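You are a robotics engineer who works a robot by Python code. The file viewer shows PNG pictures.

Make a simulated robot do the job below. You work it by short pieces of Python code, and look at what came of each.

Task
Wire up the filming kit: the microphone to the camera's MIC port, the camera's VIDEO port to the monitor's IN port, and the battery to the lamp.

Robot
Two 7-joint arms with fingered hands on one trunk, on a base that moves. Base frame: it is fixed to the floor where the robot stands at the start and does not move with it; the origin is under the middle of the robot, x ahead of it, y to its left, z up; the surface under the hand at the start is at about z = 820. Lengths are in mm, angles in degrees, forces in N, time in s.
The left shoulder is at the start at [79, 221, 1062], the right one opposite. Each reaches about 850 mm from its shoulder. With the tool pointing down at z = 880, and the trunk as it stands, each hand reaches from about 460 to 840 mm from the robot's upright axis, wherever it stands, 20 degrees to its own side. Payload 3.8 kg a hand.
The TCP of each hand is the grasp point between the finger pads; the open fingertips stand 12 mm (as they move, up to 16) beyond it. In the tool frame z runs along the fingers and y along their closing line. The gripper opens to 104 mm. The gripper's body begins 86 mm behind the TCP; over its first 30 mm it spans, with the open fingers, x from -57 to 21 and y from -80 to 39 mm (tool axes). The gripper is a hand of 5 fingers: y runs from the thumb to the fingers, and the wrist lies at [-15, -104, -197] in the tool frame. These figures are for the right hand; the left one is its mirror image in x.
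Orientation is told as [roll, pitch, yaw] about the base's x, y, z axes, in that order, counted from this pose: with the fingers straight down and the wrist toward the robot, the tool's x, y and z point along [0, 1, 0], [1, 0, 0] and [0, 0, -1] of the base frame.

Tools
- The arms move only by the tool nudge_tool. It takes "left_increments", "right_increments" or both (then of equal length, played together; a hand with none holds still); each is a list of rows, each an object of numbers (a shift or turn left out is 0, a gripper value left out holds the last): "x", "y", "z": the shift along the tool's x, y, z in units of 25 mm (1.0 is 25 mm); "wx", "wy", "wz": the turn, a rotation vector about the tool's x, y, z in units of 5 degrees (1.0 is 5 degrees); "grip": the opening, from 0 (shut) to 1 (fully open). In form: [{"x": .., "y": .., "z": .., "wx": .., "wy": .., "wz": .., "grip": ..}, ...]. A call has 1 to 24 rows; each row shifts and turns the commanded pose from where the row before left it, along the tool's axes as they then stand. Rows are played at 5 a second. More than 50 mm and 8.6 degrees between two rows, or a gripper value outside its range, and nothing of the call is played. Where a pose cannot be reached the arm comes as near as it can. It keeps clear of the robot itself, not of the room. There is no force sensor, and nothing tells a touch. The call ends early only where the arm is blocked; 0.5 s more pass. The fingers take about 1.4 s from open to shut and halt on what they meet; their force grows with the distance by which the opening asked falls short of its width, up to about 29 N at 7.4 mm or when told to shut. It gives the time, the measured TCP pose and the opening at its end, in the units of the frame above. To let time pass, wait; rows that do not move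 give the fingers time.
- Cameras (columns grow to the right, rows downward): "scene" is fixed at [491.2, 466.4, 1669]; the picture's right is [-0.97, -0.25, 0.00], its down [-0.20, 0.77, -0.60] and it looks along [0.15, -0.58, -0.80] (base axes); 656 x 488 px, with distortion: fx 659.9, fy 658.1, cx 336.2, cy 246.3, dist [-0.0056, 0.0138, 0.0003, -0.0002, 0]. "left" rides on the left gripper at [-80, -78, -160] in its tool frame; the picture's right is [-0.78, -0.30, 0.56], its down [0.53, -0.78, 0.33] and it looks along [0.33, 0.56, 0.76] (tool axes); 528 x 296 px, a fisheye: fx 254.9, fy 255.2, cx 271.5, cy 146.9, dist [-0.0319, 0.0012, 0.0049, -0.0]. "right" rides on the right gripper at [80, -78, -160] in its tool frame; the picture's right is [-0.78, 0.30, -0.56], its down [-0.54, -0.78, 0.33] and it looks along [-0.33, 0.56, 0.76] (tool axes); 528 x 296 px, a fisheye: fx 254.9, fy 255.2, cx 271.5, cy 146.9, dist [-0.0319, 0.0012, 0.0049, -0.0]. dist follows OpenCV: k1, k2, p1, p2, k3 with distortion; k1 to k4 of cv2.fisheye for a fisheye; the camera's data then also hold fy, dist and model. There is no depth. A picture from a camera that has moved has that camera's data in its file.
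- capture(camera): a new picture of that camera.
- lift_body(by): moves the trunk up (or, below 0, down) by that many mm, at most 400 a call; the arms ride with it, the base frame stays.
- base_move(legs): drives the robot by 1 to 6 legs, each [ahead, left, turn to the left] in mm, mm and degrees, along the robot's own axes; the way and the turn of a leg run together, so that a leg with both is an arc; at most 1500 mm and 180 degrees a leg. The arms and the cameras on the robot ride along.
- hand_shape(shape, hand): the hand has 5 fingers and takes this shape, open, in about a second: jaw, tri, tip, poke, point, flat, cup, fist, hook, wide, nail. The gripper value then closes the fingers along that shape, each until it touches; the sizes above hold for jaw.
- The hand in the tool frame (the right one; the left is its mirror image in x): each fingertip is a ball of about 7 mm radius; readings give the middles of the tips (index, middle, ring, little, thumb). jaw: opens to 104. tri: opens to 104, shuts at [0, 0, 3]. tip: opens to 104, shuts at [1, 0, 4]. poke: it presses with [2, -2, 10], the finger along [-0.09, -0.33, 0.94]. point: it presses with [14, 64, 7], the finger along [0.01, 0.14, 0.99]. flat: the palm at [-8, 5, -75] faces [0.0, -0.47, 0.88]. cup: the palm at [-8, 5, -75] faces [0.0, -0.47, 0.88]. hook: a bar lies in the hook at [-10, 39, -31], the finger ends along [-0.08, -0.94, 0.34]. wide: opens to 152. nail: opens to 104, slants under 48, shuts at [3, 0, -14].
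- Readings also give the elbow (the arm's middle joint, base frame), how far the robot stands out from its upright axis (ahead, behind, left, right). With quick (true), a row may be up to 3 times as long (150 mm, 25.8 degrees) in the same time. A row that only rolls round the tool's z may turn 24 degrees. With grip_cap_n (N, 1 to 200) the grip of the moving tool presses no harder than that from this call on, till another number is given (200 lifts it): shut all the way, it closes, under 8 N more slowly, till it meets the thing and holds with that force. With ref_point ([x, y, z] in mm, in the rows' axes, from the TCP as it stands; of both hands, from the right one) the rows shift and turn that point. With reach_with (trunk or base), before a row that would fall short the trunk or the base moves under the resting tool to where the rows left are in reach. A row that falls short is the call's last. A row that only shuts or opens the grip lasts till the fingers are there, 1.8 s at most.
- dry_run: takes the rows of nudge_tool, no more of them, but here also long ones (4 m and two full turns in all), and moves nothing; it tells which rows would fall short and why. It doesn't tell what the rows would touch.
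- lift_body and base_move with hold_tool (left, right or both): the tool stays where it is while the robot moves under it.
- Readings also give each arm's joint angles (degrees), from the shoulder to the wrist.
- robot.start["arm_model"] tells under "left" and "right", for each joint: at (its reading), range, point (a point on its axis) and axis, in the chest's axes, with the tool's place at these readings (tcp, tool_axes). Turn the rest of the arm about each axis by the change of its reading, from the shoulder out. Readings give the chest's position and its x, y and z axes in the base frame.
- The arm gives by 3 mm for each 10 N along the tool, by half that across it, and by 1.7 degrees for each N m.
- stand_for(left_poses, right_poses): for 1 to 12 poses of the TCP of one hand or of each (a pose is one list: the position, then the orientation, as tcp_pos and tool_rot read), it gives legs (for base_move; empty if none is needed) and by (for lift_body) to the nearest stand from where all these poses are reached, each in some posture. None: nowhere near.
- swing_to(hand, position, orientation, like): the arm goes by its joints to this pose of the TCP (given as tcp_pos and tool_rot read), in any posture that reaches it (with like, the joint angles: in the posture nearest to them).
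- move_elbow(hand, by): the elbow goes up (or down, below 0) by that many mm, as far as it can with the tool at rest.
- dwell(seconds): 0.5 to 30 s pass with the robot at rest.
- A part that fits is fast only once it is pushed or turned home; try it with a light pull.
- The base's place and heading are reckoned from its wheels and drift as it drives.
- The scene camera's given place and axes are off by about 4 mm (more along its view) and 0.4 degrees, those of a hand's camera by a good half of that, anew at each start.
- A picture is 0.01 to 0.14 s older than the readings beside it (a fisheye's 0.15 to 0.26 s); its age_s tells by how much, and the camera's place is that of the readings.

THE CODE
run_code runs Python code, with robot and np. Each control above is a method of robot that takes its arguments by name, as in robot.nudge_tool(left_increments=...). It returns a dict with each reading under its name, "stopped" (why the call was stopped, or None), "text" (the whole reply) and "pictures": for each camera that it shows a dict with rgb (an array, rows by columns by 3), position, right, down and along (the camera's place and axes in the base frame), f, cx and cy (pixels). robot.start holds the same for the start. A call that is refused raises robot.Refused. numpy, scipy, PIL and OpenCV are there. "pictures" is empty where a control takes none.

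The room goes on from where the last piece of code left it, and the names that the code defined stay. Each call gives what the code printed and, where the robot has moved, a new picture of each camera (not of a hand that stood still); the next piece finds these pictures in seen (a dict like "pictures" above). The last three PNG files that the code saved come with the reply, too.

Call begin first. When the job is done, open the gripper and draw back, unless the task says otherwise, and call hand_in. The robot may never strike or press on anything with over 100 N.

Request:
begin()

```text
The code runs in /workdir/runs/start0.
clock: 0.0
left_tcp_pos: [484.1, 301.2, 1140.1]
left_tool_rot: [0.0, 0.0, 0.1]
left_finger_gap: 103.6
left_shape: jaw
left_fingertips: [[-5.7, 58.5, 3.7], [11.5, 58.9, 3.5], [27.2, 59.8, -0.5], [43.1, 56.6, -18.9], [0.3, -59.7, 1.7]]
left_joint angles: [99.0, 58.1, -31.4, 106.8, 74.6, -115.2, 34.2]
left_elbow: [245.7, 460.0, 1073.3]
right_tcp_pos: [550.3, -201.9, 1137.9]
right_tool_rot: [0.0, 0.1, 0.0]
right_finger_gap: 103.4
right_shape: jaw
right_fingertips: [[6.2, 57.7, 2.9], [-11.3, 58.7, 3.7], [-27.6, 59.3, 0.1], [-42.5, 57.0, -19.5], [0.1, -59.9, 2.1]]
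right_joint angles: [108.0, 42.0, -46.4, 96.6, -113.1, 111.0, -139.1]
right_elbow: [307.2, -402.7, 1099.2]
trunk travel left (down, up): [-150.0, 306.0]
robot x, y, heading: [0.2, 0.3, -0.2]
stands out: [627.0, 320.0, 540.0, 481.0]
chest position: [41.9, 1.0, 1070.9]
chest axes: [[0.97, 0.0, -0.243], [0.0, 1.0, 0.0], [0.243, 0.0, 0.97]]
at 0 s; pictures: scene, right, left
```

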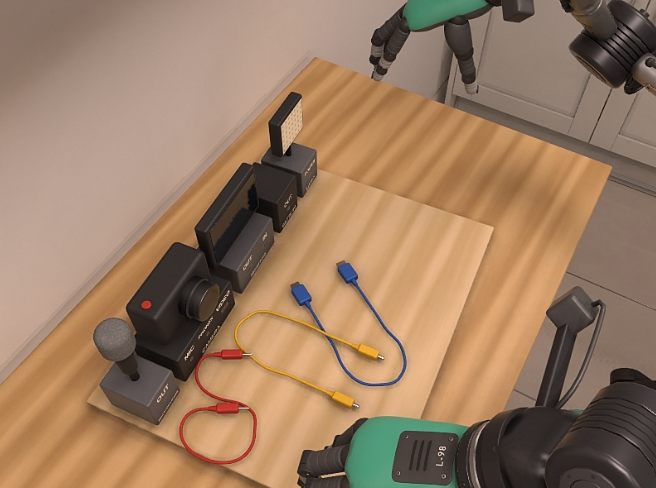

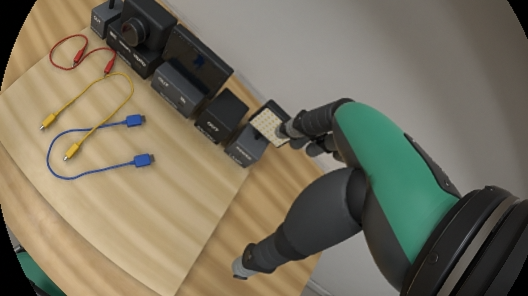

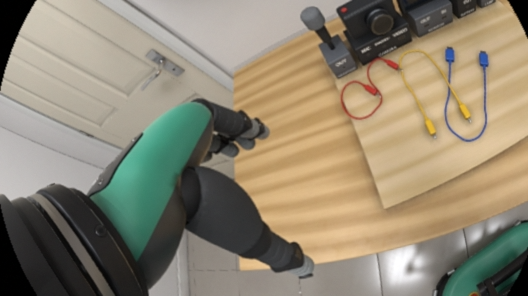

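```python
import numpy as np, cv2
from PIL import Image
print(robot.start.keys())
for k,v in robot.start['pictures'].items():
    print(k, {a:(b if a!='rgb' else b.shape) for a,b in v.items()})
print(robot.start['arm_model'])
def save(img,name,scale=1,box=None):
    im=Image.fromarray(img)
    if box: im=im.crop(box)
    im=im.resize((int(im.width*scale),int(im.height*scale)),Image.BICUBIC)
    im.save(name)
P=robot.start['pictures']
save(P['scene']['rgb'],'a.png',4,(70,200,420,488))
save(P['scene']['rgb'],'b.png',5,(160,70,380,330))
save(P['right']['rgb'],'c.png',4,(0,0,320,220))
```

```text
dict_keys(['stopped', 'text', 'clock', 'left_tcp_pos', 'left_tool_rot', 'left_finger_gap', 'left_shape', 'left_fingertips', 'left_joint angles', 'left_elbow', 'right_tcp_pos', 'right_tool_rot', 'right_finger_gap', 'right_shape', 'right_fingertips', 'right_joint angles', 'right_elbow', 'trunk travel left (down, up)', 'robot x, y, heading', 'stands out', 'chest position', 'chest axes', 'pictures', 'arm_model'])
scene {'position': array([ 491.2,  466.4, 1669. ]), 'right': array([-0.967 , -0.2546,  0.    ]), 'down': array([-0.2036,  0.7734, -0.6003]), 'along': array([ 0.1528, -0.5805, -0.7998]), 'f': 659.9, 'cx': 336.2, 'cy': 246.3, 'fy': 658.1, 'dist': array([-0.0056,  0.0138,  0.0003, -0.0002,  0.    ]), 'model': 'radial', 'age_s': 0.114, 'rgb': (488, 656, 3)}
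right {'position': array([ 472.7, -122.2, 1297.7]), 'right': array([ 0.2962, -0.7758,  0.5571]), 'down': array([-0.778 , -0.5344, -0.3303]), 'along': array([ 0.554 , -0.3356, -0.7618]), 'f': 254.9, 'cx': 271.5, 'cy': 146.9, 'fy': 255.2, 'dist': array([-0.0319,  0.0012,  0.0049, -0.    ]), 'model': 'fisheye', 'age_s': 0.2, 'rgb': (296, 528, 3)}
left {'position': array([ 405.2,  220.2, 1299.3]), 'right': array([-0.296 , -0.7766, -0.5561]), 'down': array([-0.777 ,  0.5344, -0.3326]), 'along': array([ 0.5555,  0.3336, -0.7616]), 'f': 254.9, 'cx': 271.5, 'cy': 146.9, 'fy': 255.2, 'dist': array([-0.0319,  0.0012,  0.0049, -0.    ]), 'model': 'fisheye', 'age_s': 0.242, 'rgb': (296, 528, 3)}
{'left': {'at': [99.03, 58.15, -31.43, 106.81, 74.58, -115.17, 34.23], 'range': [[-66.0, 170.0], [-23.0, 147.0], [-147.0, 147.0], [2.0, 144.0], [-164.0, 164.0], [-115.0, 115.0], [-172.0, 172.0]], 'point': [[39.6, 152.0, 0.2], [39.6, 221.1, 0.2], [85.3, 295.5, 7.5], [200.8, 461.0, 51.4], [232.8, 429.2, 150.7], [263.9, 315.7, 340.1], [306.7, 315.7, 305.6]], 'axis': [[0.0, -1.0, 0.0], [-0.1573, 0.0, 0.9876], [-0.5212, -0.8494, -0.083], [0.7978, -0.4503, -0.401], [-0.1395, 0.5091, -0.8493], [-0.3534, -0.8268, -0.4376], [-0.7778, -0.0001, 0.6285]], 'slides': [False, False, False, False, False, False, False], 'tcp': [413.1, 300.7, 174.2], 'tool_axes': [[-0.0001, 1.0, 0.0], [0.97, 0.0001, 0.243], [0.243, 0.0, -0.97]]}, 'right': {'at': [108.02, 42.05, -46.38, 96.57, -113.05, 111.02, -139.15], 'range': [[-66.0, 170.0], [-23.0, 147.0], [-147.0, 147.0], [2.0, 144.0], [-164.0, 164.0], [-115.0, 115.0], [-172.0, 172.0]], 'point': [[39.6, -152.1, 0.2], [39.6, -221.1, 0.2], [101.5, -279.8, 20.3], [253.1, -400.8, 91.2], [292.0, -354.6, 182.0], [328.8, -218.4, 354.7], [371.6, -218.4, 320.1]], 'axis': [[0.0, -1.0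, 0.0], [0.3097, 0.0, -0.9508], [0.7061, -0.6697, 0.23], [-0.6635, -0.5123, 0.5453], [0.1649, 0.6107, 0.7745], [-0.4117, 0.7562, -0.5086], [0.7775, 0.0003, -0.6289]], 'slides': [False, False, False, False, False, False, False], 'tcp': [477.9, -203.3, 188.6], 'tool_axes': [[-0.0004, 1.0, -0.0001], [0.9702, 0.0004, 0.2424], [0.2424, 0.0, -0.9702]]}}
at 0 s; pictures: a.png, b.png, c.png
```

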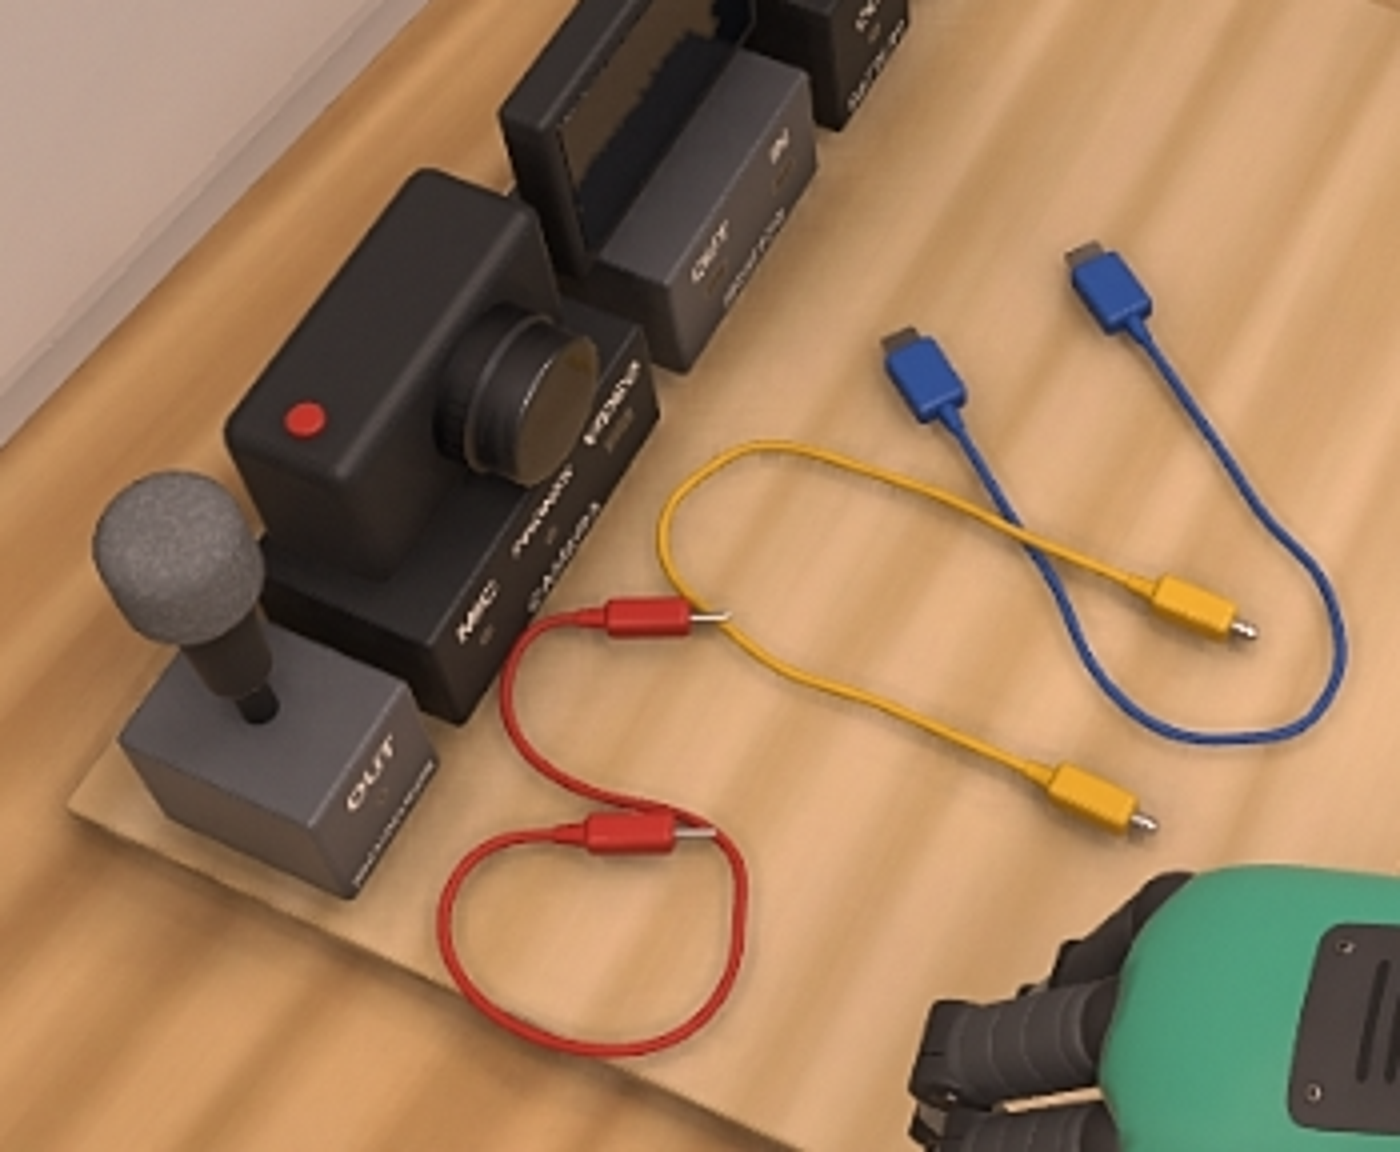

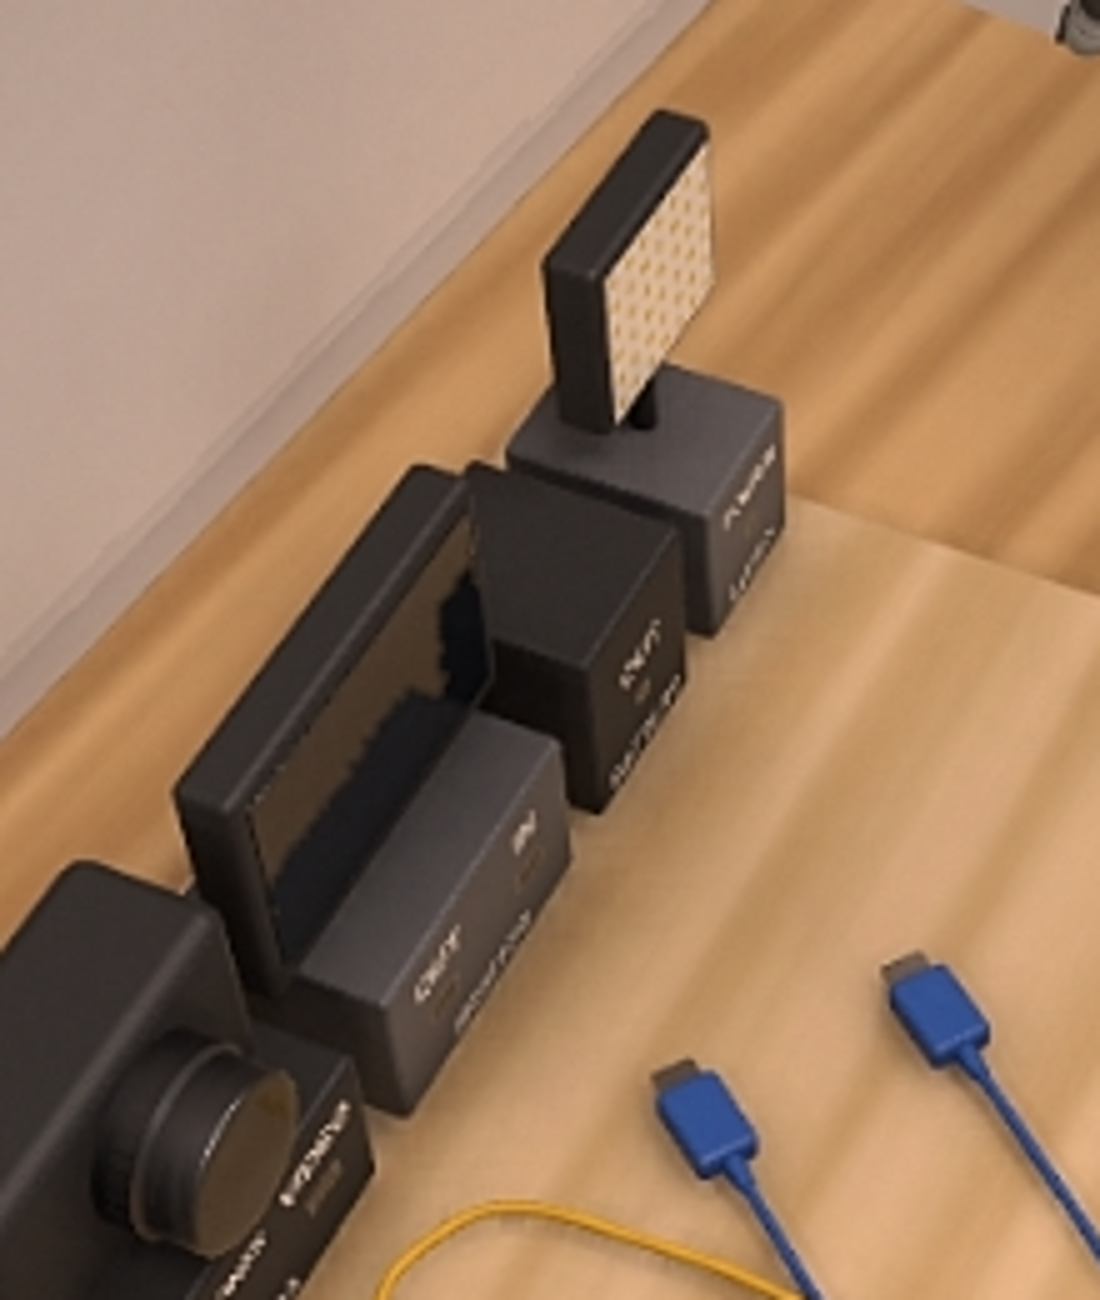

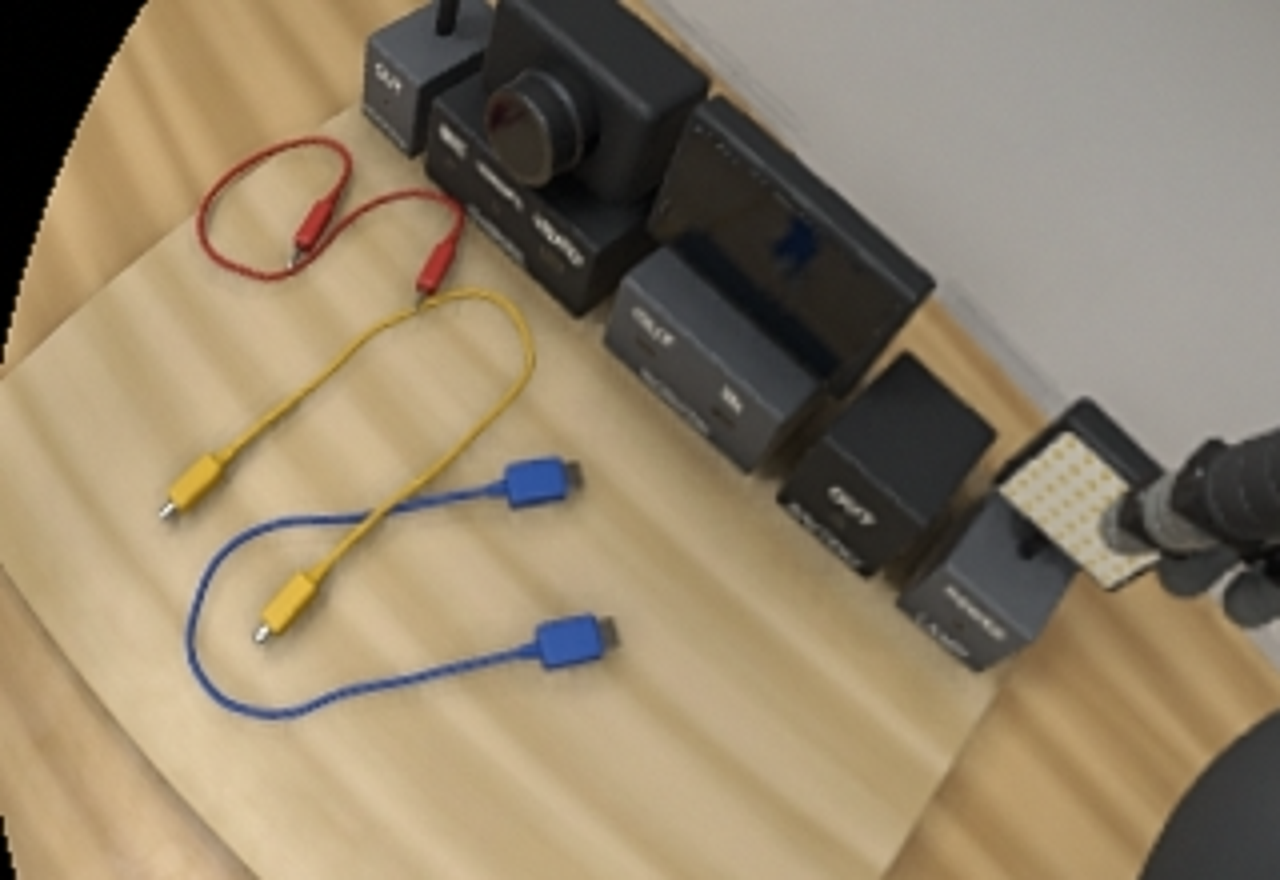

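```python
from scipy.spatial.transform import Rotation as Rot
from scipy.optimize import least_squares
np.set_printoptions(precision=1,suppress=True,linewidth=160)
def camR(c): return np.array([c['right'],c['down'],c['along']]).T
def proj(c,X):
    X=np.atleast_2d(np.array(X,float)); p=(X-c['position'])@camR(c)
    if c['model']=='fisheye':
        r=np.hypot(p[:,0],p[:,1]); th=np.arctan2(r,p[:,2]); k=c['dist']
        td=th*(1+k[0]*th**2+k[1]*th**4+k[2]*th**6+k[3]*th**8)
        s=td/np.maximum(r,1e-9); x=p[:,0]*s;y=p[:,1]*s
    else:
        x0=p[:,0]/p[:,2];y0=p[:,1]/p[:,2];k=c['dist'];r2=x0**2+y0**2
        d=1+k[0]*r2+k[1]*r2**2+k[4]*r2**3
        x=x0*d+2*k[2]*x0*y0+k[3]*(r2+2*x0**2); y=y0*d+k[2]*(r2+2*y0**2)+2*k[3]*x0*y0
    return np.stack([c['f']*x+c['cx'],c['fy']*y+c['cy']],1)
def ray(c,uv):
    x=(uv[0]-c['cx'])/c['f'];y=(uv[1]-c['cy'])/c['fy'];k=c['dist']
    if c['model']=='fisheye':
        td=np.hypot(x,y);th=td
        for i in range(20): th=td/(1+k[0]*th**2+k[1]*th**4+k[2]*th**6+k[3]*th**8)
        d=np.array([x/max(td,1e-9)*np.sin(th),y/max(td,1e-9)*np.sin(th),np.cos(th)])
    else:
        K=np.array([[c['f'],0,c['cx']],[0,c['fy'],c['cy']],[0,0,1]])
        q=cv2.undistortPoints(np.array([[uv]],float),K,np.array(k,float))[0,0]; d=np.array([q[0],q[1],1.])
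    d=camR(c)@d; return d/np.linalg.norm(d)
def onz(c,uv,z):
    d=ray(c,uv); return c['position']+d*(z-c['position'][2])/d[2]
def onplane(c,uv,p0,n):
    d=ray(c,uv); return c['position']+d*np.dot(np.array(p0)-c['position'],n)/np.dot(d,n)
def tri(*obs):
    A=np.zeros((3,3));b=np.zeros(3)
    for c,uv in obs:
        d=ray(c,uv);M=np.eye(3)-np.outer(d,d);A+=M;b+=M@c['position']
    X=np.linalg.solve(A,b)
    return X,[np.round(proj(c,X)[0]-np.array(uv),1) for c,uv in obs]
S=P['scene'];Rr=P['right'];L=P['left']
def a(u,v): return (70+u/4-.5,200+v/4-.5)
def b(u,v): return (160+u/5-.5,70+v/5-.5)
def c_(u,v): return (u/4-.5,v/4-.5)
for n,(u,w) in dict(redA=(a(648,617),c_(436,267)),redB=(a(630,833),c_(315,224)),yelA=(a(1195,607),c_(288,603)),yelB=(a(1092,800),c_(196,482)),bluA=(a(925,378),c_(537,482)),bluB=(a(1112,291),c_(571,641)),
   monBL=(b(410,1113),c_(604,343)),monBR=(b(572,857),c_(750,472)),camBR=(a(660,412),c_(583,316)),lampBR=(b(786,522),c_(980,672)),micBR=(a(438,762),c_(415,158)),micBL=(a(352,898),c_(363,115)),
   micOUT=(a(383,797),c_(387,102)),video=(a(620,430),c_(550,263)),IN=(a(783,179),c_(722,416)),bat=(b(644,690),c_(843,518)),lamp=(b(752,523),c_(959,626))).items():
    print(n,*tri((S,u),(Rr,w)))
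save(L['rgb'],'a.png',5,(280,0,528,220))
```

```text
redA [740.6  85.8 841. ] [array([1.4, 1.1]), array([ 0.8, -0.8])]
redB [718.5 162.6 841.2] [array([1.6, 1.1]), array([ 0.8, -0.8])]
yelA [556.2  32.3 840.1] [array([2. , 0.8]), array([ 0.9, -1.3])]
yelB [573.1 111.2 839.3] [array([2.1, 0.9]), array([ 1. , -1.2])]
bluA [676.3 -35.7 838.5] [array([1.1, 0.8]), array([ 0.7, -0.8])]
bluB [619.2 -92.9 837.4] [array([0.9, 0.5]), array([ 0.5, -0.6])]
monBL [763.8 -17.4 836.6] [array([0.9, 0.9]), array([ 0.7, -0.6])]
monBR [ 748.3 -123.2  835.8] [array([0.3, 0.3]), array([ 0.2, -0.2])]
camBR [768.6   2.2 836.9] [array([0.4, 0.4]), array([ 0.3, -0.2])]
lampBR [ 724.1 -284.5  832.3] [array([-0.2, -0.2]), array([-0.2,  0.1])]
micBR [792.6 153.  835.3] [array([1.1, 0.9]), array([ 0.6, -0.6])]
micBL [799.4 205.3 834.2] [array([2.3, 1.9]), array([ 1.3, -1.1])]
micOUT [793.5 180.2 864.3] [array([1.7, 1.4]), array([ 1. , -0.8])]
video [768.9  28.8 863.3] [array([1.5, 1.4]), array([ 1.1, -0.9])]
IN [751.  -95.4 861.4] [array([0.4, 0.4]), array([ 0.3, -0.3])]
bat [ 739.5 -175.   862.4] [array([-0.1, -0.1]), array([-0.1,  0.1])]
lamp [ 726.1 -255.   860.4] [array([0.2, 0.3]), array([ 0.2, -0.2])]
at 0 s; pictures: a.png
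```

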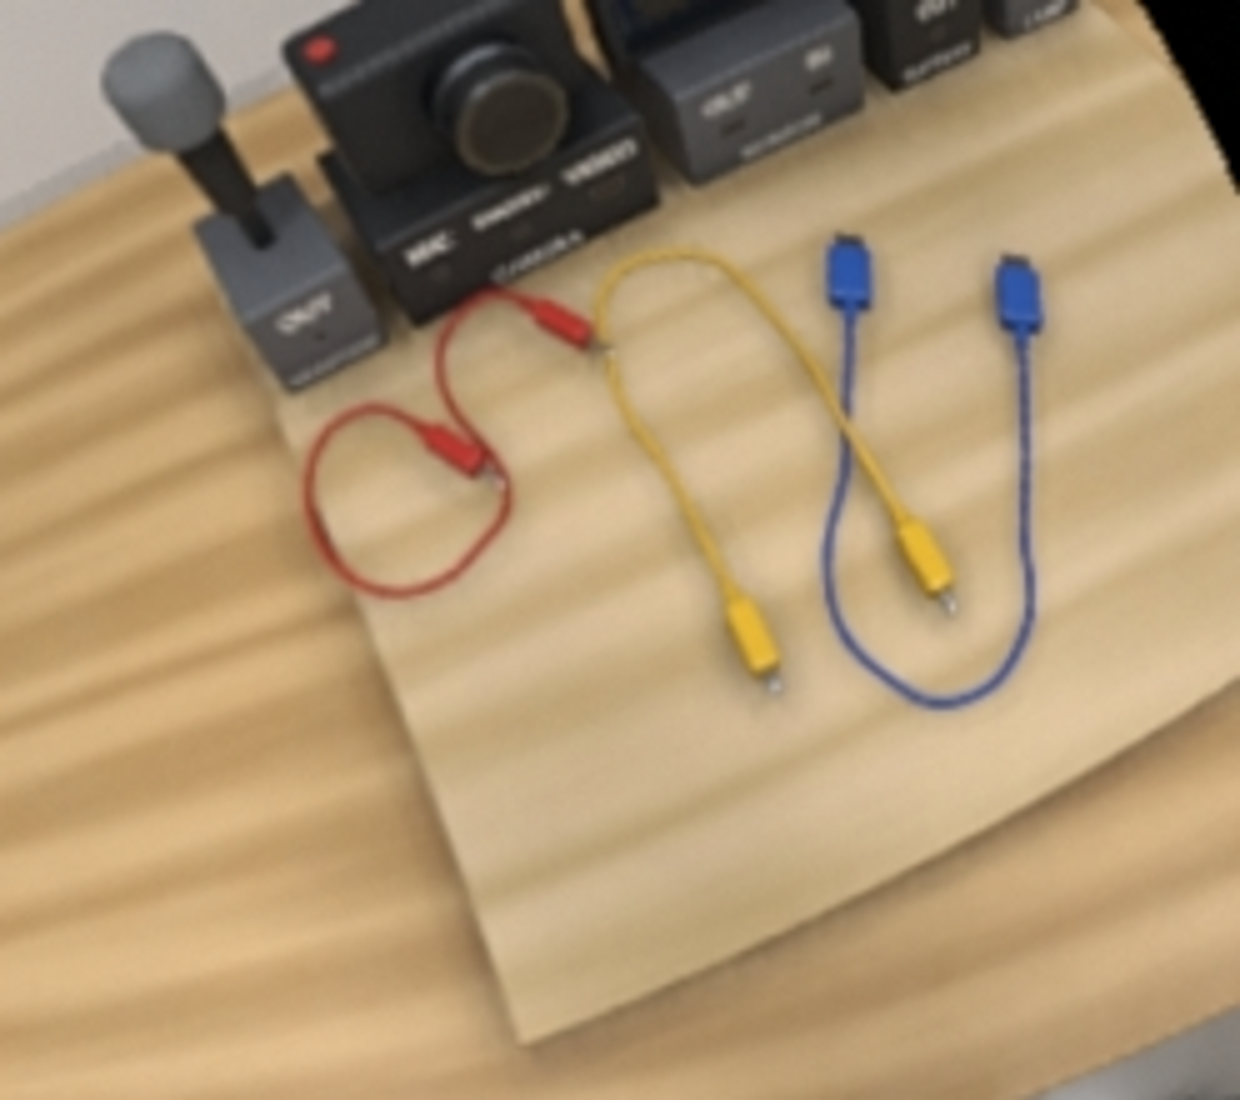

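```python
R0=np.array([[0,1,0],[1,0,0],[0,0,-1.]])
def rpy2R(r): return Rot.from_euler('xyz',r,degrees=True).as_matrix()@R0
def R2rpy(R): return Rot.from_matrix(R@R0.T).as_euler('xyz',degrees=True)
last=dict(robot.start)
def upd(r):
    global last
    for k,v in r.items():
        if k!='pictures': last[k]=v
    if r.get('stopped'): print('STOPPED:',r['stopped'])
    return r
def pose(h): return np.array(last[h+'_tcp_pos'],float), rpy2R(last[h+'_tool_rot'])
def st(h):
    print(h,'t',last['clock'],np.array(last[h+'_tcp_pos']),np.array(last[h+'_tool_rot']),'gap',last[h+'_finger_gap'],'q',np.array(last[h+'_joint angles']),'elb',np.array(last[h+'_elbow']))
for sh in ['tri','tip','nail']:
    r=upd(robot.hand_shape(shape=sh,hand='right'))
    print(sh,r['right_finger_gap'],r['right_fingertips'])
    for g in [0.4,0.25,0.12]:
        r=upd(robot.nudge_tool(right_increments=[{'grip':g}]))
        print('  ',g,r['right_finger_gap'],r['right_fingertips'])
    save(r['pictures']['right']['rgb'],sh+'.png',2)
print(r['text'])
```

```text
tri 102.0 [[8.3, 57.2, 2.3], [-9.5, 59.3, 4.7], [-25.6, -8.2, -50.5], [-35.8, -9.5, -55.5], [0.1, -59.9, 2.1]]
   0.4 41.3 [[8.7, 27.3, 3.8], [-9.5, 28.0, 3.3], [-25.0, -7.2, -54.6], [-36.8, -7.8, -61.9], [0.0, -28.2, 2.9]]
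   0.25 22.6 [[7.9, 19.6, 3.9], [-9.5, 19.5, 4.3], [-25.0, -7.2, -54.6], [-37.5, -7.9, -61.5], [0.0, -18.9, 2.4]]
   0.12 12.3 [[9.3, 12.9, 3.3], [-9.3, 12.6, 4.3], [-25.0, -7.2, -54.6], [-35.8, -8.1, -62.5], [-0.4, -13.5, 3.3]]
Traceback (most recent call last):
  File "code3", line 21, in <module>
    save(r['pictures']['right']['rgb'],sh+'.png',2)
         ~~~~~~~~~~~~~^^^^^^^^^
KeyError: 'right'
at 5 s; pictures: scene, right
```

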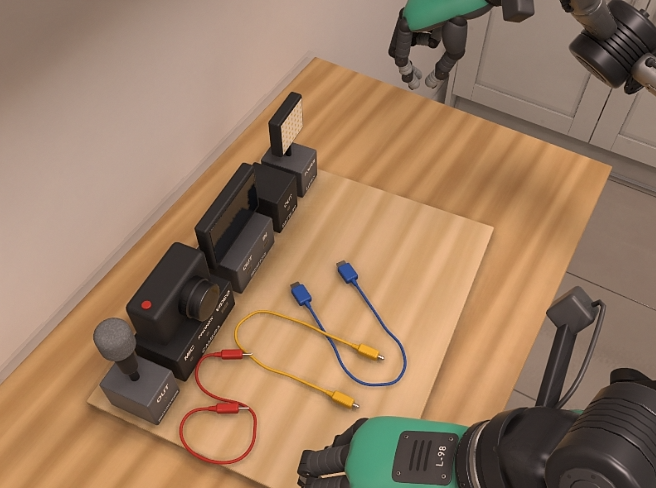

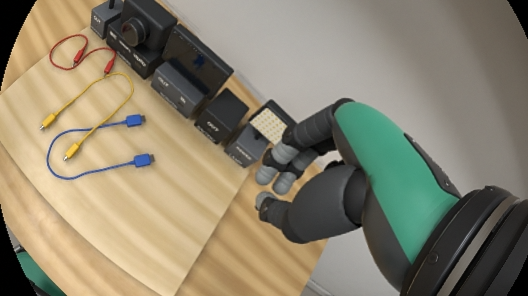

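```python
def cap(n):
    r=upd(robot.capture(camera=n)); return r['pictures'][n]
ims=[cap('right')['rgb']]
for sh in ['tip','nail']:
    r=upd(robot.hand_shape(shape=sh,hand='right'))
    print(sh,r['right_finger_gap'],r['right_fingertips'])
    for g in [0.4,0.25,0.12]:
        r=upd(robot.nudge_tool(right_increments=[{'grip':g}]))
        print('  ',g,r['right_finger_gap'],r['right_fingertips'])
    ims.append(cap('right')['rgb'])
print(r['text'])
save(np.hstack([i[90:260,220:380] for i in ims]),'a.png',3)
S=cap('scene')
for n,uv,z in [('board c1',(87,402),833),('board c2',(494,227),833),('table c1',(316,57),820),('table c2',(611,166),820),('table edge',(520,375),820)]:
    print(n,onz(S,uv,z))
```

```text
tip 101.6 [[0.9, 57.6, 3.2], [-8.3, -5.1, -43.7], [-25.0, -7.2, -54.6], [-35.8, -8.1, -62.5], [0.3, -57.7, 1.7]]
   0.4 41.8 [[-0.2, 27.2, 4.9], [-9.3, -3.7, -47.0], [-24.2, -7.2, -56.0], [-35.8, -8.1, -62.5], [-0.1, -28.9, 2.7]]
   0.25 22.3 [[-0.6, 19.1, 4.3], [-9.3, -3.7, -47.0], [-25.7, -6.5, -55.3], [-37.3, -8.0, -62.4], [0.1, -20.1, 4.0]]
   0.12 11.7 [[0.8, 12.2, 3.9], [-9.3, -3.7, -47.0], [-24.7, -6.9, -55.0], [-35.9, -8.1, -61.5], [-0.2, -13.3, 2.6]]
nail 91.3 [[0.3, 57.7, 1.5], [-8.4, -3.2, -47.5], [-24.7, -6.9, -55.0], [-35.9, -8.1, -61.5], [0.1, -58.8, 1.9]]
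   0.4 42.0 [[0.9, 27.9, -14.0], [-9.0, -4.4, -47.5], [-24.7, -6.9, -55.0], [-35.9, -8.1, -61.5], [1.8, -29.0, -15.3]]
   0.25 24.6 [[2.7, 17.6, -14.3], [-8.7, -4.9, -48.4], [-25.4, -7.3, -55.8], [-35.9, -8.1, -61.5], [2.8, -20.1, -16.3]]
   0.12 12.1 [[3.1, 11.6, -14.9], [-8.7, -4.9, -48.4], [-25.4, -7.3, -55.8], [-36.6, -7.9, -62.3], [2.6, -12.7, -15.8]]
clock: 15.2
left_tcp_pos: [484.0, 301.2, 1140.1]
left_tool_rot: [0.0, 0.0, 0.1]
left_finger_gap: 103.6
left_shape: jaw
left_fingertips: [[-5.7, 58.5, 3.7], [11.5, 58.9, 3.5], [27.2, 59.8, -0.5], [43.1, 56.6, -18.9], [0.3, -59.7, 1.7]]
left_joint angles: [99.0, 58.1, -31.4, 106.8, 74.6, -115.2, 34.2]
left_elbow: [245.7, 460.0, 1073.3]
right_tcp_pos: [550.2, -201.9, 1137.9]
right_tool_rot: [0.0, 0.1, 0.0]
right_finger_gap: 12.1
right_shape: nail
right_fingertips: [[3.1, 11.6, -14.9], [-8.7, -4.9, -48.4], [-25.4, -7.3, -55.8], [-36.6, -7.9, -62.3], [2.6, -12.7, -15.8]]
right_joint angles: [108.0, 42.0, -46.4, 96.6, -113.1, 111.0, -139.1]
right_elbow: [307.2, -402.7, 1099.2]
right joints allow a turn about the tool's z of: [100.0, -30.0]
trunk travel left (down, up): [-150.0, 306.0]
robot x, y, heading: [0.2, 0.3, -0.2]
stands out: [606.0, 320.0, 540.0, 481.0]
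chest position: [41.9, 1.0, 1070.9]
chest axes: [[0.97, 0.0, -0.243], [0.0, 1.0, 0.0], [0.243, 0.0, 0.97]]
board c1 [908.3 198.9 833. ]
board c2 [ 413.6 -243.4  833. ]
table c1 [ 817.5 -610.5  820. ]
table c2 [ 227.8 -446.5  820. ]
table edge [346.3   3.4 820. ]
at 15 s; pictures: scene, a.png
```

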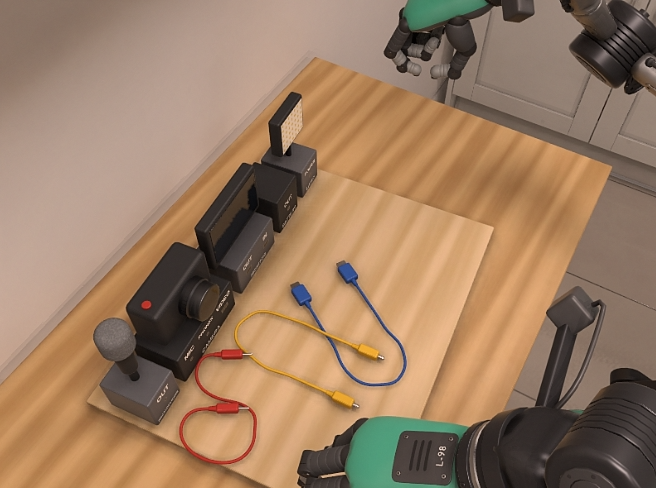

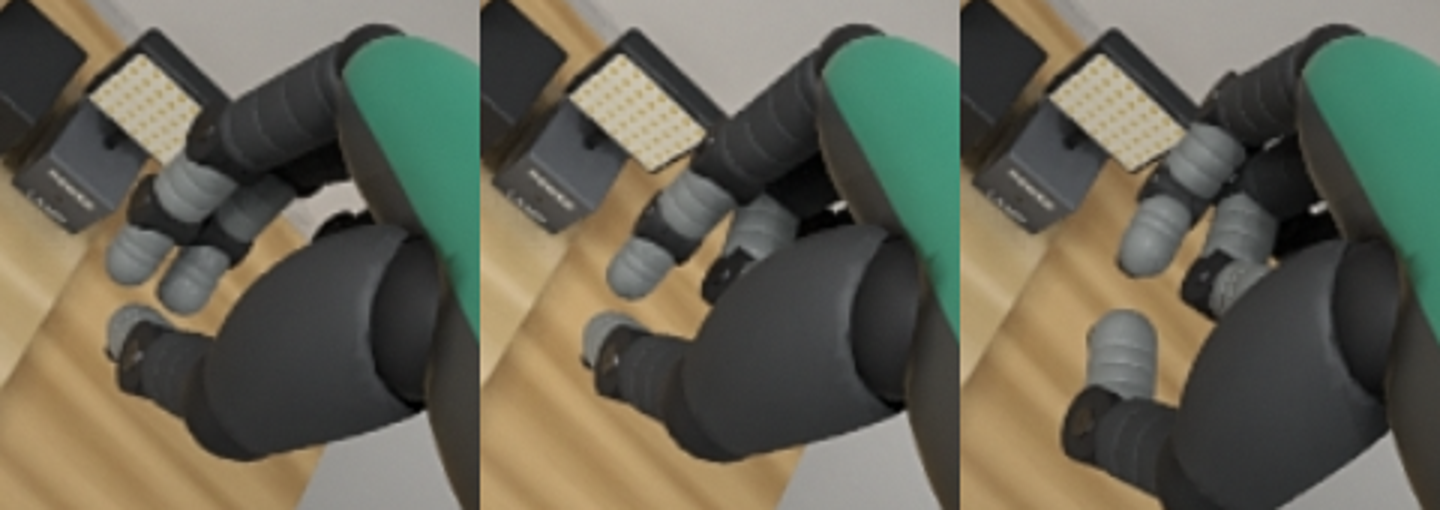

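```python
AM=robot.start['arm_model']
def chest(): return np.array(last['chest position'],float), np.array(last['chest axes'],float).T
def fk(h,q,ch=None,full=False):
    m=AM[h]; R=np.eye(3); t=np.zeros(3); pts=[]
    for i in range(7):
        ax=np.array(m['axis'][i]);p=np.array(m['point'][i])
        pts.append(R@p+t)
        Ri=Rot.from_rotvec(ax/np.linalg.norm(ax)*np.radians(q[i]-m['at'][i])).as_matrix()
        t=R@(p-Ri@p)+t; R=R@Ri
    cp,cR=ch or chest()
    P_=cp+cR@(R@np.array(m['tcp'])+t); R_=cR@R@np.array(m['tool_axes']).T
    if full: return P_,R_,np.array([cp+cR@p for p in pts])
    return P_,R_
for h in ['left','right']:
    p,R,pts=fk(h,last[h+'_joint angles'],full=True); print(p,R2rpy(R)); print(pts); print('in tool',(pts[4:]-p)@R)
rng=np.random.default_rng(0)
def ik(h,p,R,q0=None,ch=None,n=12,w=0.02):
    lo,hi=np.array(AM[h]['range']).T; mid=(lo+hi)/2; out=[]
    def f(q,qr):
        P_,R_=fk(h,q,ch)
        return np.r_[P_-p,Rot.from_matrix(R_@R.T).as_rotvec()*200,w*(q-qr)*(1 if q0 is not None else 0),0.6*((q-mid)/(hi-lo)*2)**4]
    for i in range(1 if q0 is not None else n):
        qs=np.clip(np.array(q0,float),lo+.1,hi-.1) if q0 is not None else lo+(hi-lo)*rng.uniform(.1,.9,7)
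        s=least_squares(f,qs,bounds=(lo,hi),args=(qs,),max_nfev=60)
        e=np.linalg.norm(s.fun[:6]); mg=np.min(np.minimum(s.x-lo,hi-s.x))
        if e<1.5 or q0 is not None:
            if not any(np.abs(s.x-o[0]).max()<15 for o in out): out.append((s.x,e,mg))
    return sorted(out,key=lambda o:-o[2])
def toolR(h,az,tilt=0,flip=False):
    # az: heading of the plug; index side points along it (flip: little finger side); tilt>0: hand leans back from the plug's tip
    s=(1 if h=='right' else -1)*(-1 if flip else 1)
    d=np.array([np.cos(np.radians(az)),np.sin(np.radians(az)),0]); dn=np.array([0,0,-1.]); t=np.radians(tilt)
    z=dn*np.cos(t)+d*np.sin(t); x=s*(d*np.cos(t)-dn*np.sin(t)); return np.array([x,np.cross(z,x),z]).T
import time
t0=time.time()
for h,pt in [('left',(770,183,864)),('right',(770,183,864)),('right',(705,-250,862)),('left',(705,-250,862))]:
  for flip in [False,True]:
    for tilt in [0,25]:
        o=ik(h,np.array(pt,float),toolR(h,-8.7,tilt,flip),n=6)
        print(h,pt,flip,tilt,[(np.round(a_[0]),round(a_[2])) for a_ in o[:2]])
print(time.time()-t0)
```

```text
[ 484.9  301.4 1139.4] [-0.   0.  -0.1]
[[  80.4  153.  1061.5]
 [  80.4  222.1 1061.5]
 [ 126.5  296.5 1057.4]
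 [ 249.4  461.9 1071.9]
 [ 304.5  430.1 1160.4]
 [ 380.7  316.6 1336.6]
 [ 413.8  316.5 1292.7]]
in tool [[ 128.4 -180.5  -20.9]
 [  15.  -104.4 -197.2]
 [  15.   -71.3 -153.3]]
[ 551.4 -201.8 1137.5] [-0.  0.  0.]
[[  80.4 -151.1 1061.5]
 [  80.4 -220.1 1061.5]
 [ 145.3 -278.7 1065.9]
 [ 309.7 -399.6 1097.8]
 [ 369.5 -353.3 1176.4]
 [ 447.1 -216.9 1334.8]
 [ 480.2 -216.9 1290.9]]
in tool [[-151.4 -182.   -38.8]
 [ -15.1 -104.4 -197.3]
 [ -15.1  -71.3 -153.3]]
left (770, 183, 864) False 0 []
left (770, 183, 864) False 25 [(array([ 109.,   11., -108.,   47., -119.,   81.,  -49.]), 34), (array([ 86.,   7., -51.,  47.,   8., -93., 113.]), 22)]
left (770, 183, 864) True 0 []
left (770, 183, 864) True 25 []
right (770, 183, 864) False 0 []
right (770, 183, 864) False 25 []
right (770, 183, 864) True 0 []
right (770, 183, 864) True 25 []
right (705, -250, 862) False 0 []
right (705, -250, 862) False 25 [(array([ 114.,   24., -112.,   66., -115.,   93.,  -30.]), 22), (array([106.,  26., -99.,  66.,  54., -99., 146.]), 16)]
right (705, -250, 862) True 0 []
right (705, -250, 862) True 25 [(array([ 95.,  47., -77.,  65., -71.,  58., 101.]), 57), (array([105.,  47., -94.,  65., -59.,  53.,  97.]), 53)]
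left (705, -250, 862) False 0 []
left (705, -250, 862) False 25 []
left (705, -250, 862) True 0 []
left (705, -250, 862) True 25 []
14.812391757965088
at 15 s; pictures: none, as the robot has not moved
```

```python
def P6(p,R): return [float(x) for x in list(p)+list(R2rpy(R))]
for h,pts in [('left',[(770,183,864),(757,105,864),(740,30,864)]),('right',[(728,-92,864),(715,-172,864),(705,-250,862)])]:
  for flip in [False,True]:
    for tilt in [0,15,30]:
        ps=[P6(p,toolR(h,-8.7,tilt,flip)) for p in pts]
        try:
            r=robot.stand_for(**{h+'_poses':ps})
            print(h,flip,tilt,r['text'][:200] if r else r)
        except Exception as e: print(e)
```

```text
left False 0 legs: [[0.0, 0.0, -60.0]]
by: 0.0
left False 15 legs: [[0.0, 0.0, -30.0]]
by: -100.0
left False 30 legs: [[0.0, 0.0, -15.0]]
by: -100.0
left True 0 legs: [[75.0, 150.0, 0.0], [0.0, 0.0, -60.0]]
by: 0.0
left True 15 legs: [[75.0, 150.0, 0.0], [0.0, 0.0, -30.0]]
by: 0.0
left True 30 legs: [[75.0, 150.0, 0.0], [0.0, 0.0, -15.0]]
by: 0.0
right False 0 legs: [[75.0, 150.0, 0.0], [0.0, 0.0, 15.0]]
by: -100.0
right False 15 legs: [[75.0, 150.0, 0.0]]
by: -100.0
right False 30 legs: [[75.0, 150.0, 0.0]]
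by: 0.0
right True 0 legs: [[0.0, -75.0, 0.0], [0.0, 0.0, 30.0]]
by: -100.0
right True 15 legs: [[0.0, 0.0, 30.0]]
by: -100.0
right True 30 legs: [[0.0, 0.0, 15.0]]
by: 0.0
at 15 s; pictures: scene
```

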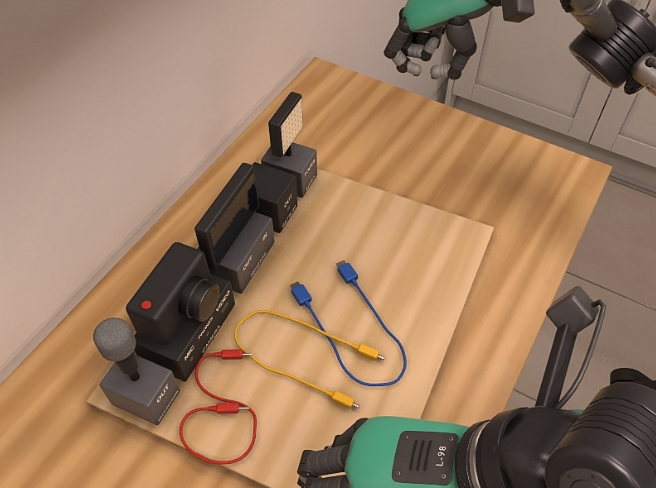

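```python
cmd={h:pose(h) for h in ['left','right']}
def sync(h): cmd[h]=pose(h)
def rows_to(p0,Ra,p1,Rb,step=30,astep=7,n=None):
    rv=Rot.from_matrix(Ra.T@Rb).as_rotvec(); ang=np.degrees(np.linalg.norm(rv))
    if n is None: n=int(max(1,np.ceil(np.linalg.norm(p1-p0)/step-1e-6),np.ceil(ang/astep-1e-6)))
    rows=[];R=Ra.copy();dR=Rot.from_rotvec(rv/n).as_matrix();w=np.degrees(rv/n)/5
    for i in range(n):
        s=R.T@(p1-p0)/n/25
        rows.append(dict(x=float(s[0]),y=float(s[1]),z=float(s[2]),wx=float(w[0]),wy=float(w[1]),wz=float(w[2]))); R=R@dR
    return rows
def err(h):
    p,R=pose(h); return p-cmd[h][0], np.degrees(Rot.from_matrix(R@cmd[h][1].T).as_rotvec())
def go(h,p=None,R=None,step=30,astep=7,grip=None,quiet=False,**kw):
    p0,Ra=cmd[h]; p=p0.copy() if p is None else np.array(p,float); R=Ra if R is None else R
    rows=rows_to(p0,Ra,p,R,step,astep)
    if grip is not None: rows[0]['grip']=grip
    ok=True
    for i in range(0,len(rows),24):
        r=upd(robot.nudge_tool(**{h+'_increments':rows[i:i+24]},**kw))
        if r['stopped'] or 'short' in r['text']:
            print(r['text'][:400]); sync(h); ok=False; break
    if ok: cmd[h]=(p,R)
    if not quiet:
        e=err(h); print(h,'at',pose(h)[0],np.array(last[h+'_tool_rot']),'err',e[0],e[1],'gap',last[h+'_finger_gap'],'q',np.round(last[h+'_joint angles']))
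    return ok
def dry(h,*poses,step=30,astep=7):
    p0,Ra=cmd[h]; rows=[]
    for p,R in poses:
        p=np.array(p,float); rows+=rows_to(p0,Ra,p,R,n=1) if np.degrees(Rot.from_matrix(Ra.T@R).magnitude())<179 else []; p0,Ra=p,R
    r=robot.dry_run(**{h+'_increments':rows}); return r['text']
def grip(h,g,**kw):
    r=upd(robot.nudge_tool(**{h+'_increments':[{'grip':g}]},**kw)); print(h,'gap',last[h+'_finger_gap'],last[h+'_fingertips'])
r=upd(robot.lift_body(by=-100,hold_tool='both')); print(r['text'])
```

```text
clock: 17.6
left_tcp_pos: [483.0, 300.5, 1141.6]
left_tool_rot: [0.0, 0.0, 0.1]
left_finger_gap: 103.6
left_shape: jaw
left_fingertips: [[-5.7, 58.5, 3.7], [11.5, 58.9, 3.5], [27.2, 59.8, -0.5], [43.1, 56.6, -18.9], [0.3, -59.7, 1.7]]
left_joint angles: [156.0, 57.5, -68.7, 89.6, 92.6, -115.2, 33.1]
left_elbow: [254.2, 453.2, 1069.0]
right_tcp_pos: [550.7, -203.1, 1137.8]
right_tool_rot: [0.0, 0.0, 0.0]
right_finger_gap: 13.1
right_shape: nail
right_fingertips: [[3.1, 13.9, -14.7], [-9.0, -4.2, -47.2], [-24.5, -6.9, -55.7], [-36.6, -7.9, -62.3], [3.4, -13.7, -14.9]]
right_joint angles: [145.4, 38.7, -59.9, 81.1, -99.4, 115.2, -140.9]
right_elbow: [328.9, -386.3, 1078.1]
trunk travel left (down, up): [-50.0, 406.0]
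robot x, y, heading: [0.1, 0.3, -0.2]
stands out: [608.0, 320.0, 525.0, 462.0]
chest position: [88.8, -1.1, 955.2]
chest axes: [[0.9115, 0.0, -0.4113], [0.0, 1.0, 0.0], [0.4113, 0.0, 0.9115]]
at 18 s; pictures: scene
```

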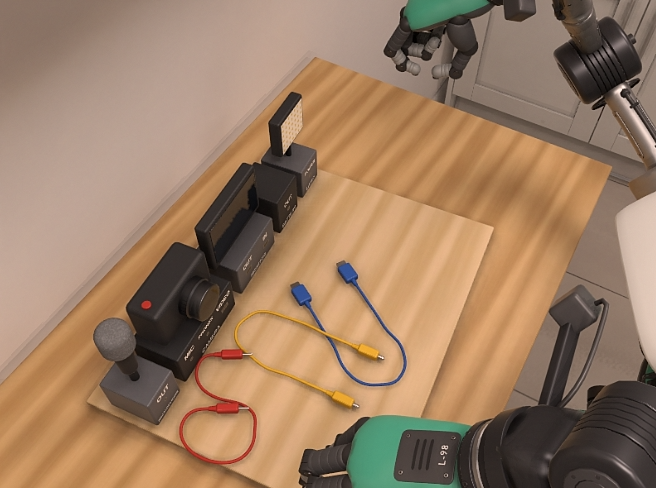

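```python
S0=P['scene']
def l_(u,v): return (280+u/5-.5,v/5-.5)
AZ=-8.7
U=np.array([np.cos(np.radians(AZ)),np.sin(np.radians(AZ)),0]);V=np.array([-U[1],U[0],0]);Z=np.array([0,0,1.])
O=np.array([766.,0,0])
def kit(p): p=np.array(p)-O; return np.array([p@U,p@V,p@Z])
def unkit(k): return O+k[0]*U+k[1]*V+k[2]*Z
for n,obs in dict(michead=[(S0,a(178,557)),(L,l_(165,90))],redbtn=[(S0,a(306,419)),(L,l_(320,49))],lens=[(S0,a(548,412)),(L,l_(512,117)),(Rr,c_(520,140))],
  camtopFR=[(S0,a(528,212)),(Rr,c_(655,122))],camtopBR=[(S0,a(428,170)),(Rr,c_(706,82))],montopFL=[(S0,b(225,812)),(Rr,c_(700,112))],montopFR=[(S0,b(470,480)),(Rr,c_(920,298))],
  monbaseFL=[(S0,b(385,1010)),(Rr,c_(625,275)),(L,l_(680,100))],battFL=[(S0,b(585,665)),(Rr,c_(820,440))],battFR=[(S0,b(680,518)),(Rr,c_(915,522))],lampTL=[(S0,b(605,275)),(Rr,c_(1070,430))],lampbase=[(S0,b(710,512)),(Rr,c_(940,565))],
  micbase=[(S0,a(313,824)),(L,l_(262,310))],micOUT=[(S0,a(383,797)),(L,l_(320,333)),(Rr,c_(387,102))],MIC=[(S0,a(487,633)),(L,l_(441,273))],REM=[(S0,a(552,535)),(L,l_(520,232))],VID=[(S0,a(620,430)),(L,l_(608,190))],IN=[(S0,a(783,179)),(L,l_(823,84)),(Rr,c_(722,416))]).items():
    X,e=tri(*obs); print(n,X,kit(X),e)
```

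```text
michead [835.9 170.5 991.8] [ 43.3 179.1 991.8] [array([ 0. , -0.1]), array([-0. ,  0.1])]
redbtn [831.8 104.7 967.1] [ 49.2 113.5 967.1] [array([ 0.1, -0.2]), array([-0. ,  0.1])]
lens [769.7  62.7 932.3] [ -5.8  62.6 932.3] [array([ 2.8, -0.5]), array([-1.1,  1.2]), array([ 1.7, -1. ])]
camtopFR [795.9   9.5 961.5] [ 28.1  13.9 961.5] [array([0.6, 0.8]), array([ 0.6, -0.4])]
camtopBR [831.6   5.9 967.2] [ 63.9  15.8 967.2] [array([0.9, 1.2]), array([ 0.9, -0.6])]
montopFL [795.7  -9.7 982.6] [ 30.8  -5.1 982.6] [array([0.6, 0.7]), array([ 0.6, -0.4])]
montopFR [ 773.1 -139.6  986.2] [  28.2 -136.9  986.2] [array([-0.3, -0.5]), array([-0.4,  0.2])]
monbaseFL [762.4 -17.3 896.2] [ -0.9 -17.6 896.2] [array([ 2.1, -0.9]), array([0.6, 0.4]), array([-1.8,  0.3])]
battFL [ 743.7 -142.9  906.3] [  -0.4 -144.7  906.3] [array([1.1, 1.3]), array([ 1.1, -0.8])]
battFR [ 730.  -199.8  915.7] [  -5.3 -203.   915.7] [array([1.3, 1.6]), array([ 1.4, -1. ])]
lampTL [ 758.3 -223.3  992.1] [  26.2 -221.9  992.1] [array([0.2, 0.3]), array([ 0.2, -0.1])]
lampbase [ 729.2 -223.6  895.9] [  -2.6 -226.6  895.9] [array([0.7, 0.8]), array([ 0.7, -0.5])]
micbase [811.6 194.2 876.5] [ 15.6 198.9 876.5] [array([-0.3, -2.6]), array([-0.4,  1.4])]
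micOUT [793.  178.7 865.1] [ -0.4 180.7 865.1] [array([2.5, 0.2]), array([-0.9,  0.6]), array([ 1.3, -0.7])]
MIC [789.1 112.  856.6] [  5.9 114.2 856.6] [array([0.1, 0.3]), array([ 0.1, -0.1])]
REM [781.7  70.3 857.4] [  4.9  71.9 857.4] [array([ 0. , -0.2]), array([-0. ,  0.1])]
VID [774.7  22.2 855.4] [  5.2  23.3 855.4] [array([ 0.1, -0.4]), array([-0.1,  0.2])]
IN [748.6 -96.4 865.6] [ -2.7 -97.9 865.6] [array([ 1.9, -1.4]), array([-1.3,  0.8]), array([ 0.6, -0.1])]
at 18 s; pictures: none, as the robot has not moved
```

```python
# boxes in the kit frame (umin,umax,vmin,vmax,zmin,zmax)
BOX=[(0,85,152,210,830,897),(20,70,155,205,897,1018),(0,85,2,138,830,897),(26,72,10,130,897,972),(-6,30,38,90,905,958),(0,85,-127,-17,830,897),(26,50,-140,-3,897,988),(0,85,-204,-144,830,915),(0,85,-288,-226,830,897),(24,48,-292,-220,897,995),(150,400,-900,900,800,2000)]
ZB=833.
CAMT={'right':np.array([80,-78,-160.]),'left':np.array([-80,-78,-160.])}
CAMR={}
for h in ['left','right']:
    c=P[h]; p,R=np.array(robot.start[h+'_tcp_pos']),rpy2R(robot.start[h+'_tool_rot'])
    CAMT[h]=R.T@(c['position']-p); CAMR[h]=R.T@camR(c); print(h,CAMT[h],np.round(CAMR[h],3).tolist())
def hand_sph(h,fing=True):
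    s=[(0,0,-40,22),(0,25,-45,18),(-10,20,-75,30),(-35,15,-75,24),(-35,0,-50,22),(-10,-25,-80,32),(0,-35,-45,18),(-15,-20,-105,38),(-15,-50,-130,42),(-15,-71,-153,46),(-15,-104,-197,56),(5,25,-20,12),(-10,25,-20,12),(0,-25,-20,12)]
    if fing: s+=[(9,13,3,7),(-9,13,3,7),(0,-13,3,7)]
    s=np.array(s,float)
    c=CAMT['right']-14*CAMR['right'][:,2]
    s=np.vstack([s,[*c,28],[*(c+np.array([-15,-71,-153]))/2,14]])
    if h=='left': s[:,0]*=-1
    return s
def spheres(h,p,R,q=None,fing=True):
    s=hand_sph(h,fing); s[:,:3]=p+s[:,:3]@R.T
    if q is not None:
        pts=fk(h,q,full=True)[2]
        ex=[[*(pts[3]+(pts[5]-pts[3])*t),r] for t,r in [(0,65),(.25,55),(.5,50),(.75,50)]]+[[*(pts[1]+(pts[3]-pts[1])*t),55] for t in (.4,.7)]
        s=np.vstack([s,ex])
    return s
def clear(s):
    k=np.stack([(s[:,:3]-O)@U,(s[:,:3]-O)@V,s[:,2]],1); d=np.where(s[:,0]>250,s[:,2]-ZB-s[:,3],999); dt=d.min(); db=1e9
    for B in BOX:
        lo=np.array(B[0::2]);hi=np.array(B[1::2]); db=min(db,(np.linalg.norm(np.maximum(0,np.maximum(lo-k,k-hi)),axis=1)-s[:,3]).min())
    return dt,db
def mkcam(h,p,R):
    c=dict(P[h]); Rc=R@CAMR[h]; c.update(position=p+R@CAMT[h],right=Rc[:,0],down=Rc[:,1],along=Rc[:,2]); return c
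def inview(c,X,m=15):
    uv=proj(c,X); return bool(np.all((uv[:,0]>25+m)&(uv[:,0]<500-m)&(uv[:,1]>m)&(uv[:,1]<296-m)&(np.hypot(uv[:,0]-271,uv[:,1]-147)<265)))
def occl(c,X,s):
    d=np.array(X)-c['position'];Ld=np.linalg.norm(d);d/=Ld; t=np.clip((s[:,:3]-c['position'])@d,0,Ld)
    return (np.linalg.norm(c['position']+t[:,None]*d-s[:,:3],axis=1)-s[:,3]).min()
def findviews(h,X,dirv,cone,dist,N=4000,mg=15,nmax=6,q0=None,extra=None,other=None):
    out=[];X=np.array(X,float);dirv=np.array(dirv,float)/np.linalg.norm(dirv)
    for i in range(N):
        d=Rot.from_rotvec(rng.normal(size=3)*np.radians(cone)/1.5).apply(dirv); D=rng.uniform(*dist); cp=X+d*D
        uv=(rng.uniform(60,330) if h=='right' else rng.uniform(210,480),rng.uniform(30,266))
        dc=camR(P[h]).T@ray(P[h],uv)
        Rc=Rot.from_rotvec(-d*rng.uniform(0,2*np.pi))*Rot.align_vectors([-d],[dc])[0]
        R=Rc.as_matrix()@CAMR[h].T; p=cp-R@CAMT[h]
        s=spheres(h,p,R); dt,db=clear(s)
        if dt<mg+12 or db<mg: continue
        c=mkcam(h,p,R)
        if not inview(c,X) or occl(c,X,s[:-2])<8: continue
        if extra is not None and not inview(c,extra): continue
        if other is not None:
            if (np.linalg.norm(s[:,None,:3]-other[None,:,:3],axis=2)-s[:,None,3]-other[None,:,3]).min()<mg or occl(c,X,other)<1: continue
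        out.append((np.degrees(Rot.from_matrix(R@cmd[h][1].T).magnitude()),D,p,R,uv,np.degrees(np.arccos(d@dirv))))
    out.sort(key=lambda o:o[0]+o[1]*.7+o[5]); res=[]
    for o in out[:25]:
        q,e,m=ik(h,o[2],o[3],q0=q0 if q0 is not None else last[h+'_joint angles'])[0]
        if e>2 or m<4: continue
        cl=clear(spheres(h,o[2],o[3],q))
        if min(cl)<mg: continue
        res.append((o[2],o[3],q)); print(len(res)-1,'p',o[2],'rpy',R2rpy(o[3]),'D',round(o[1]),'off',round(o[5]),'uv',np.round(o[4]),'cl',np.round(cl),'q',np.round(q))
        if len(res)>=nmax: break
    return res
vv=findviews('right',unkit([0,-98,862]),-U+0.6*Z,20,(100,150))
```

```text
left [ -80.9  -79.  -159.2] [[-0.776, 0.536, 0.333], [-0.297, -0.776, 0.556], [0.556, 0.333, 0.762]]
right [  79.7  -77.9 -159.7] [[-0.776, -0.534, -0.336], [0.295, -0.777, 0.555], [-0.558, 0.332, 0.761]]
0 p [ 721.2 -201.6  939.2] rpy [-47.4 -36.4  -9.9] D 140 off 28 uv [ 90. 120.] cl [70. 18.] q [ 136.   22. -109.   87. -153.  105. -116.]
at 18 s; pictures: none, as the robot has not moved
```

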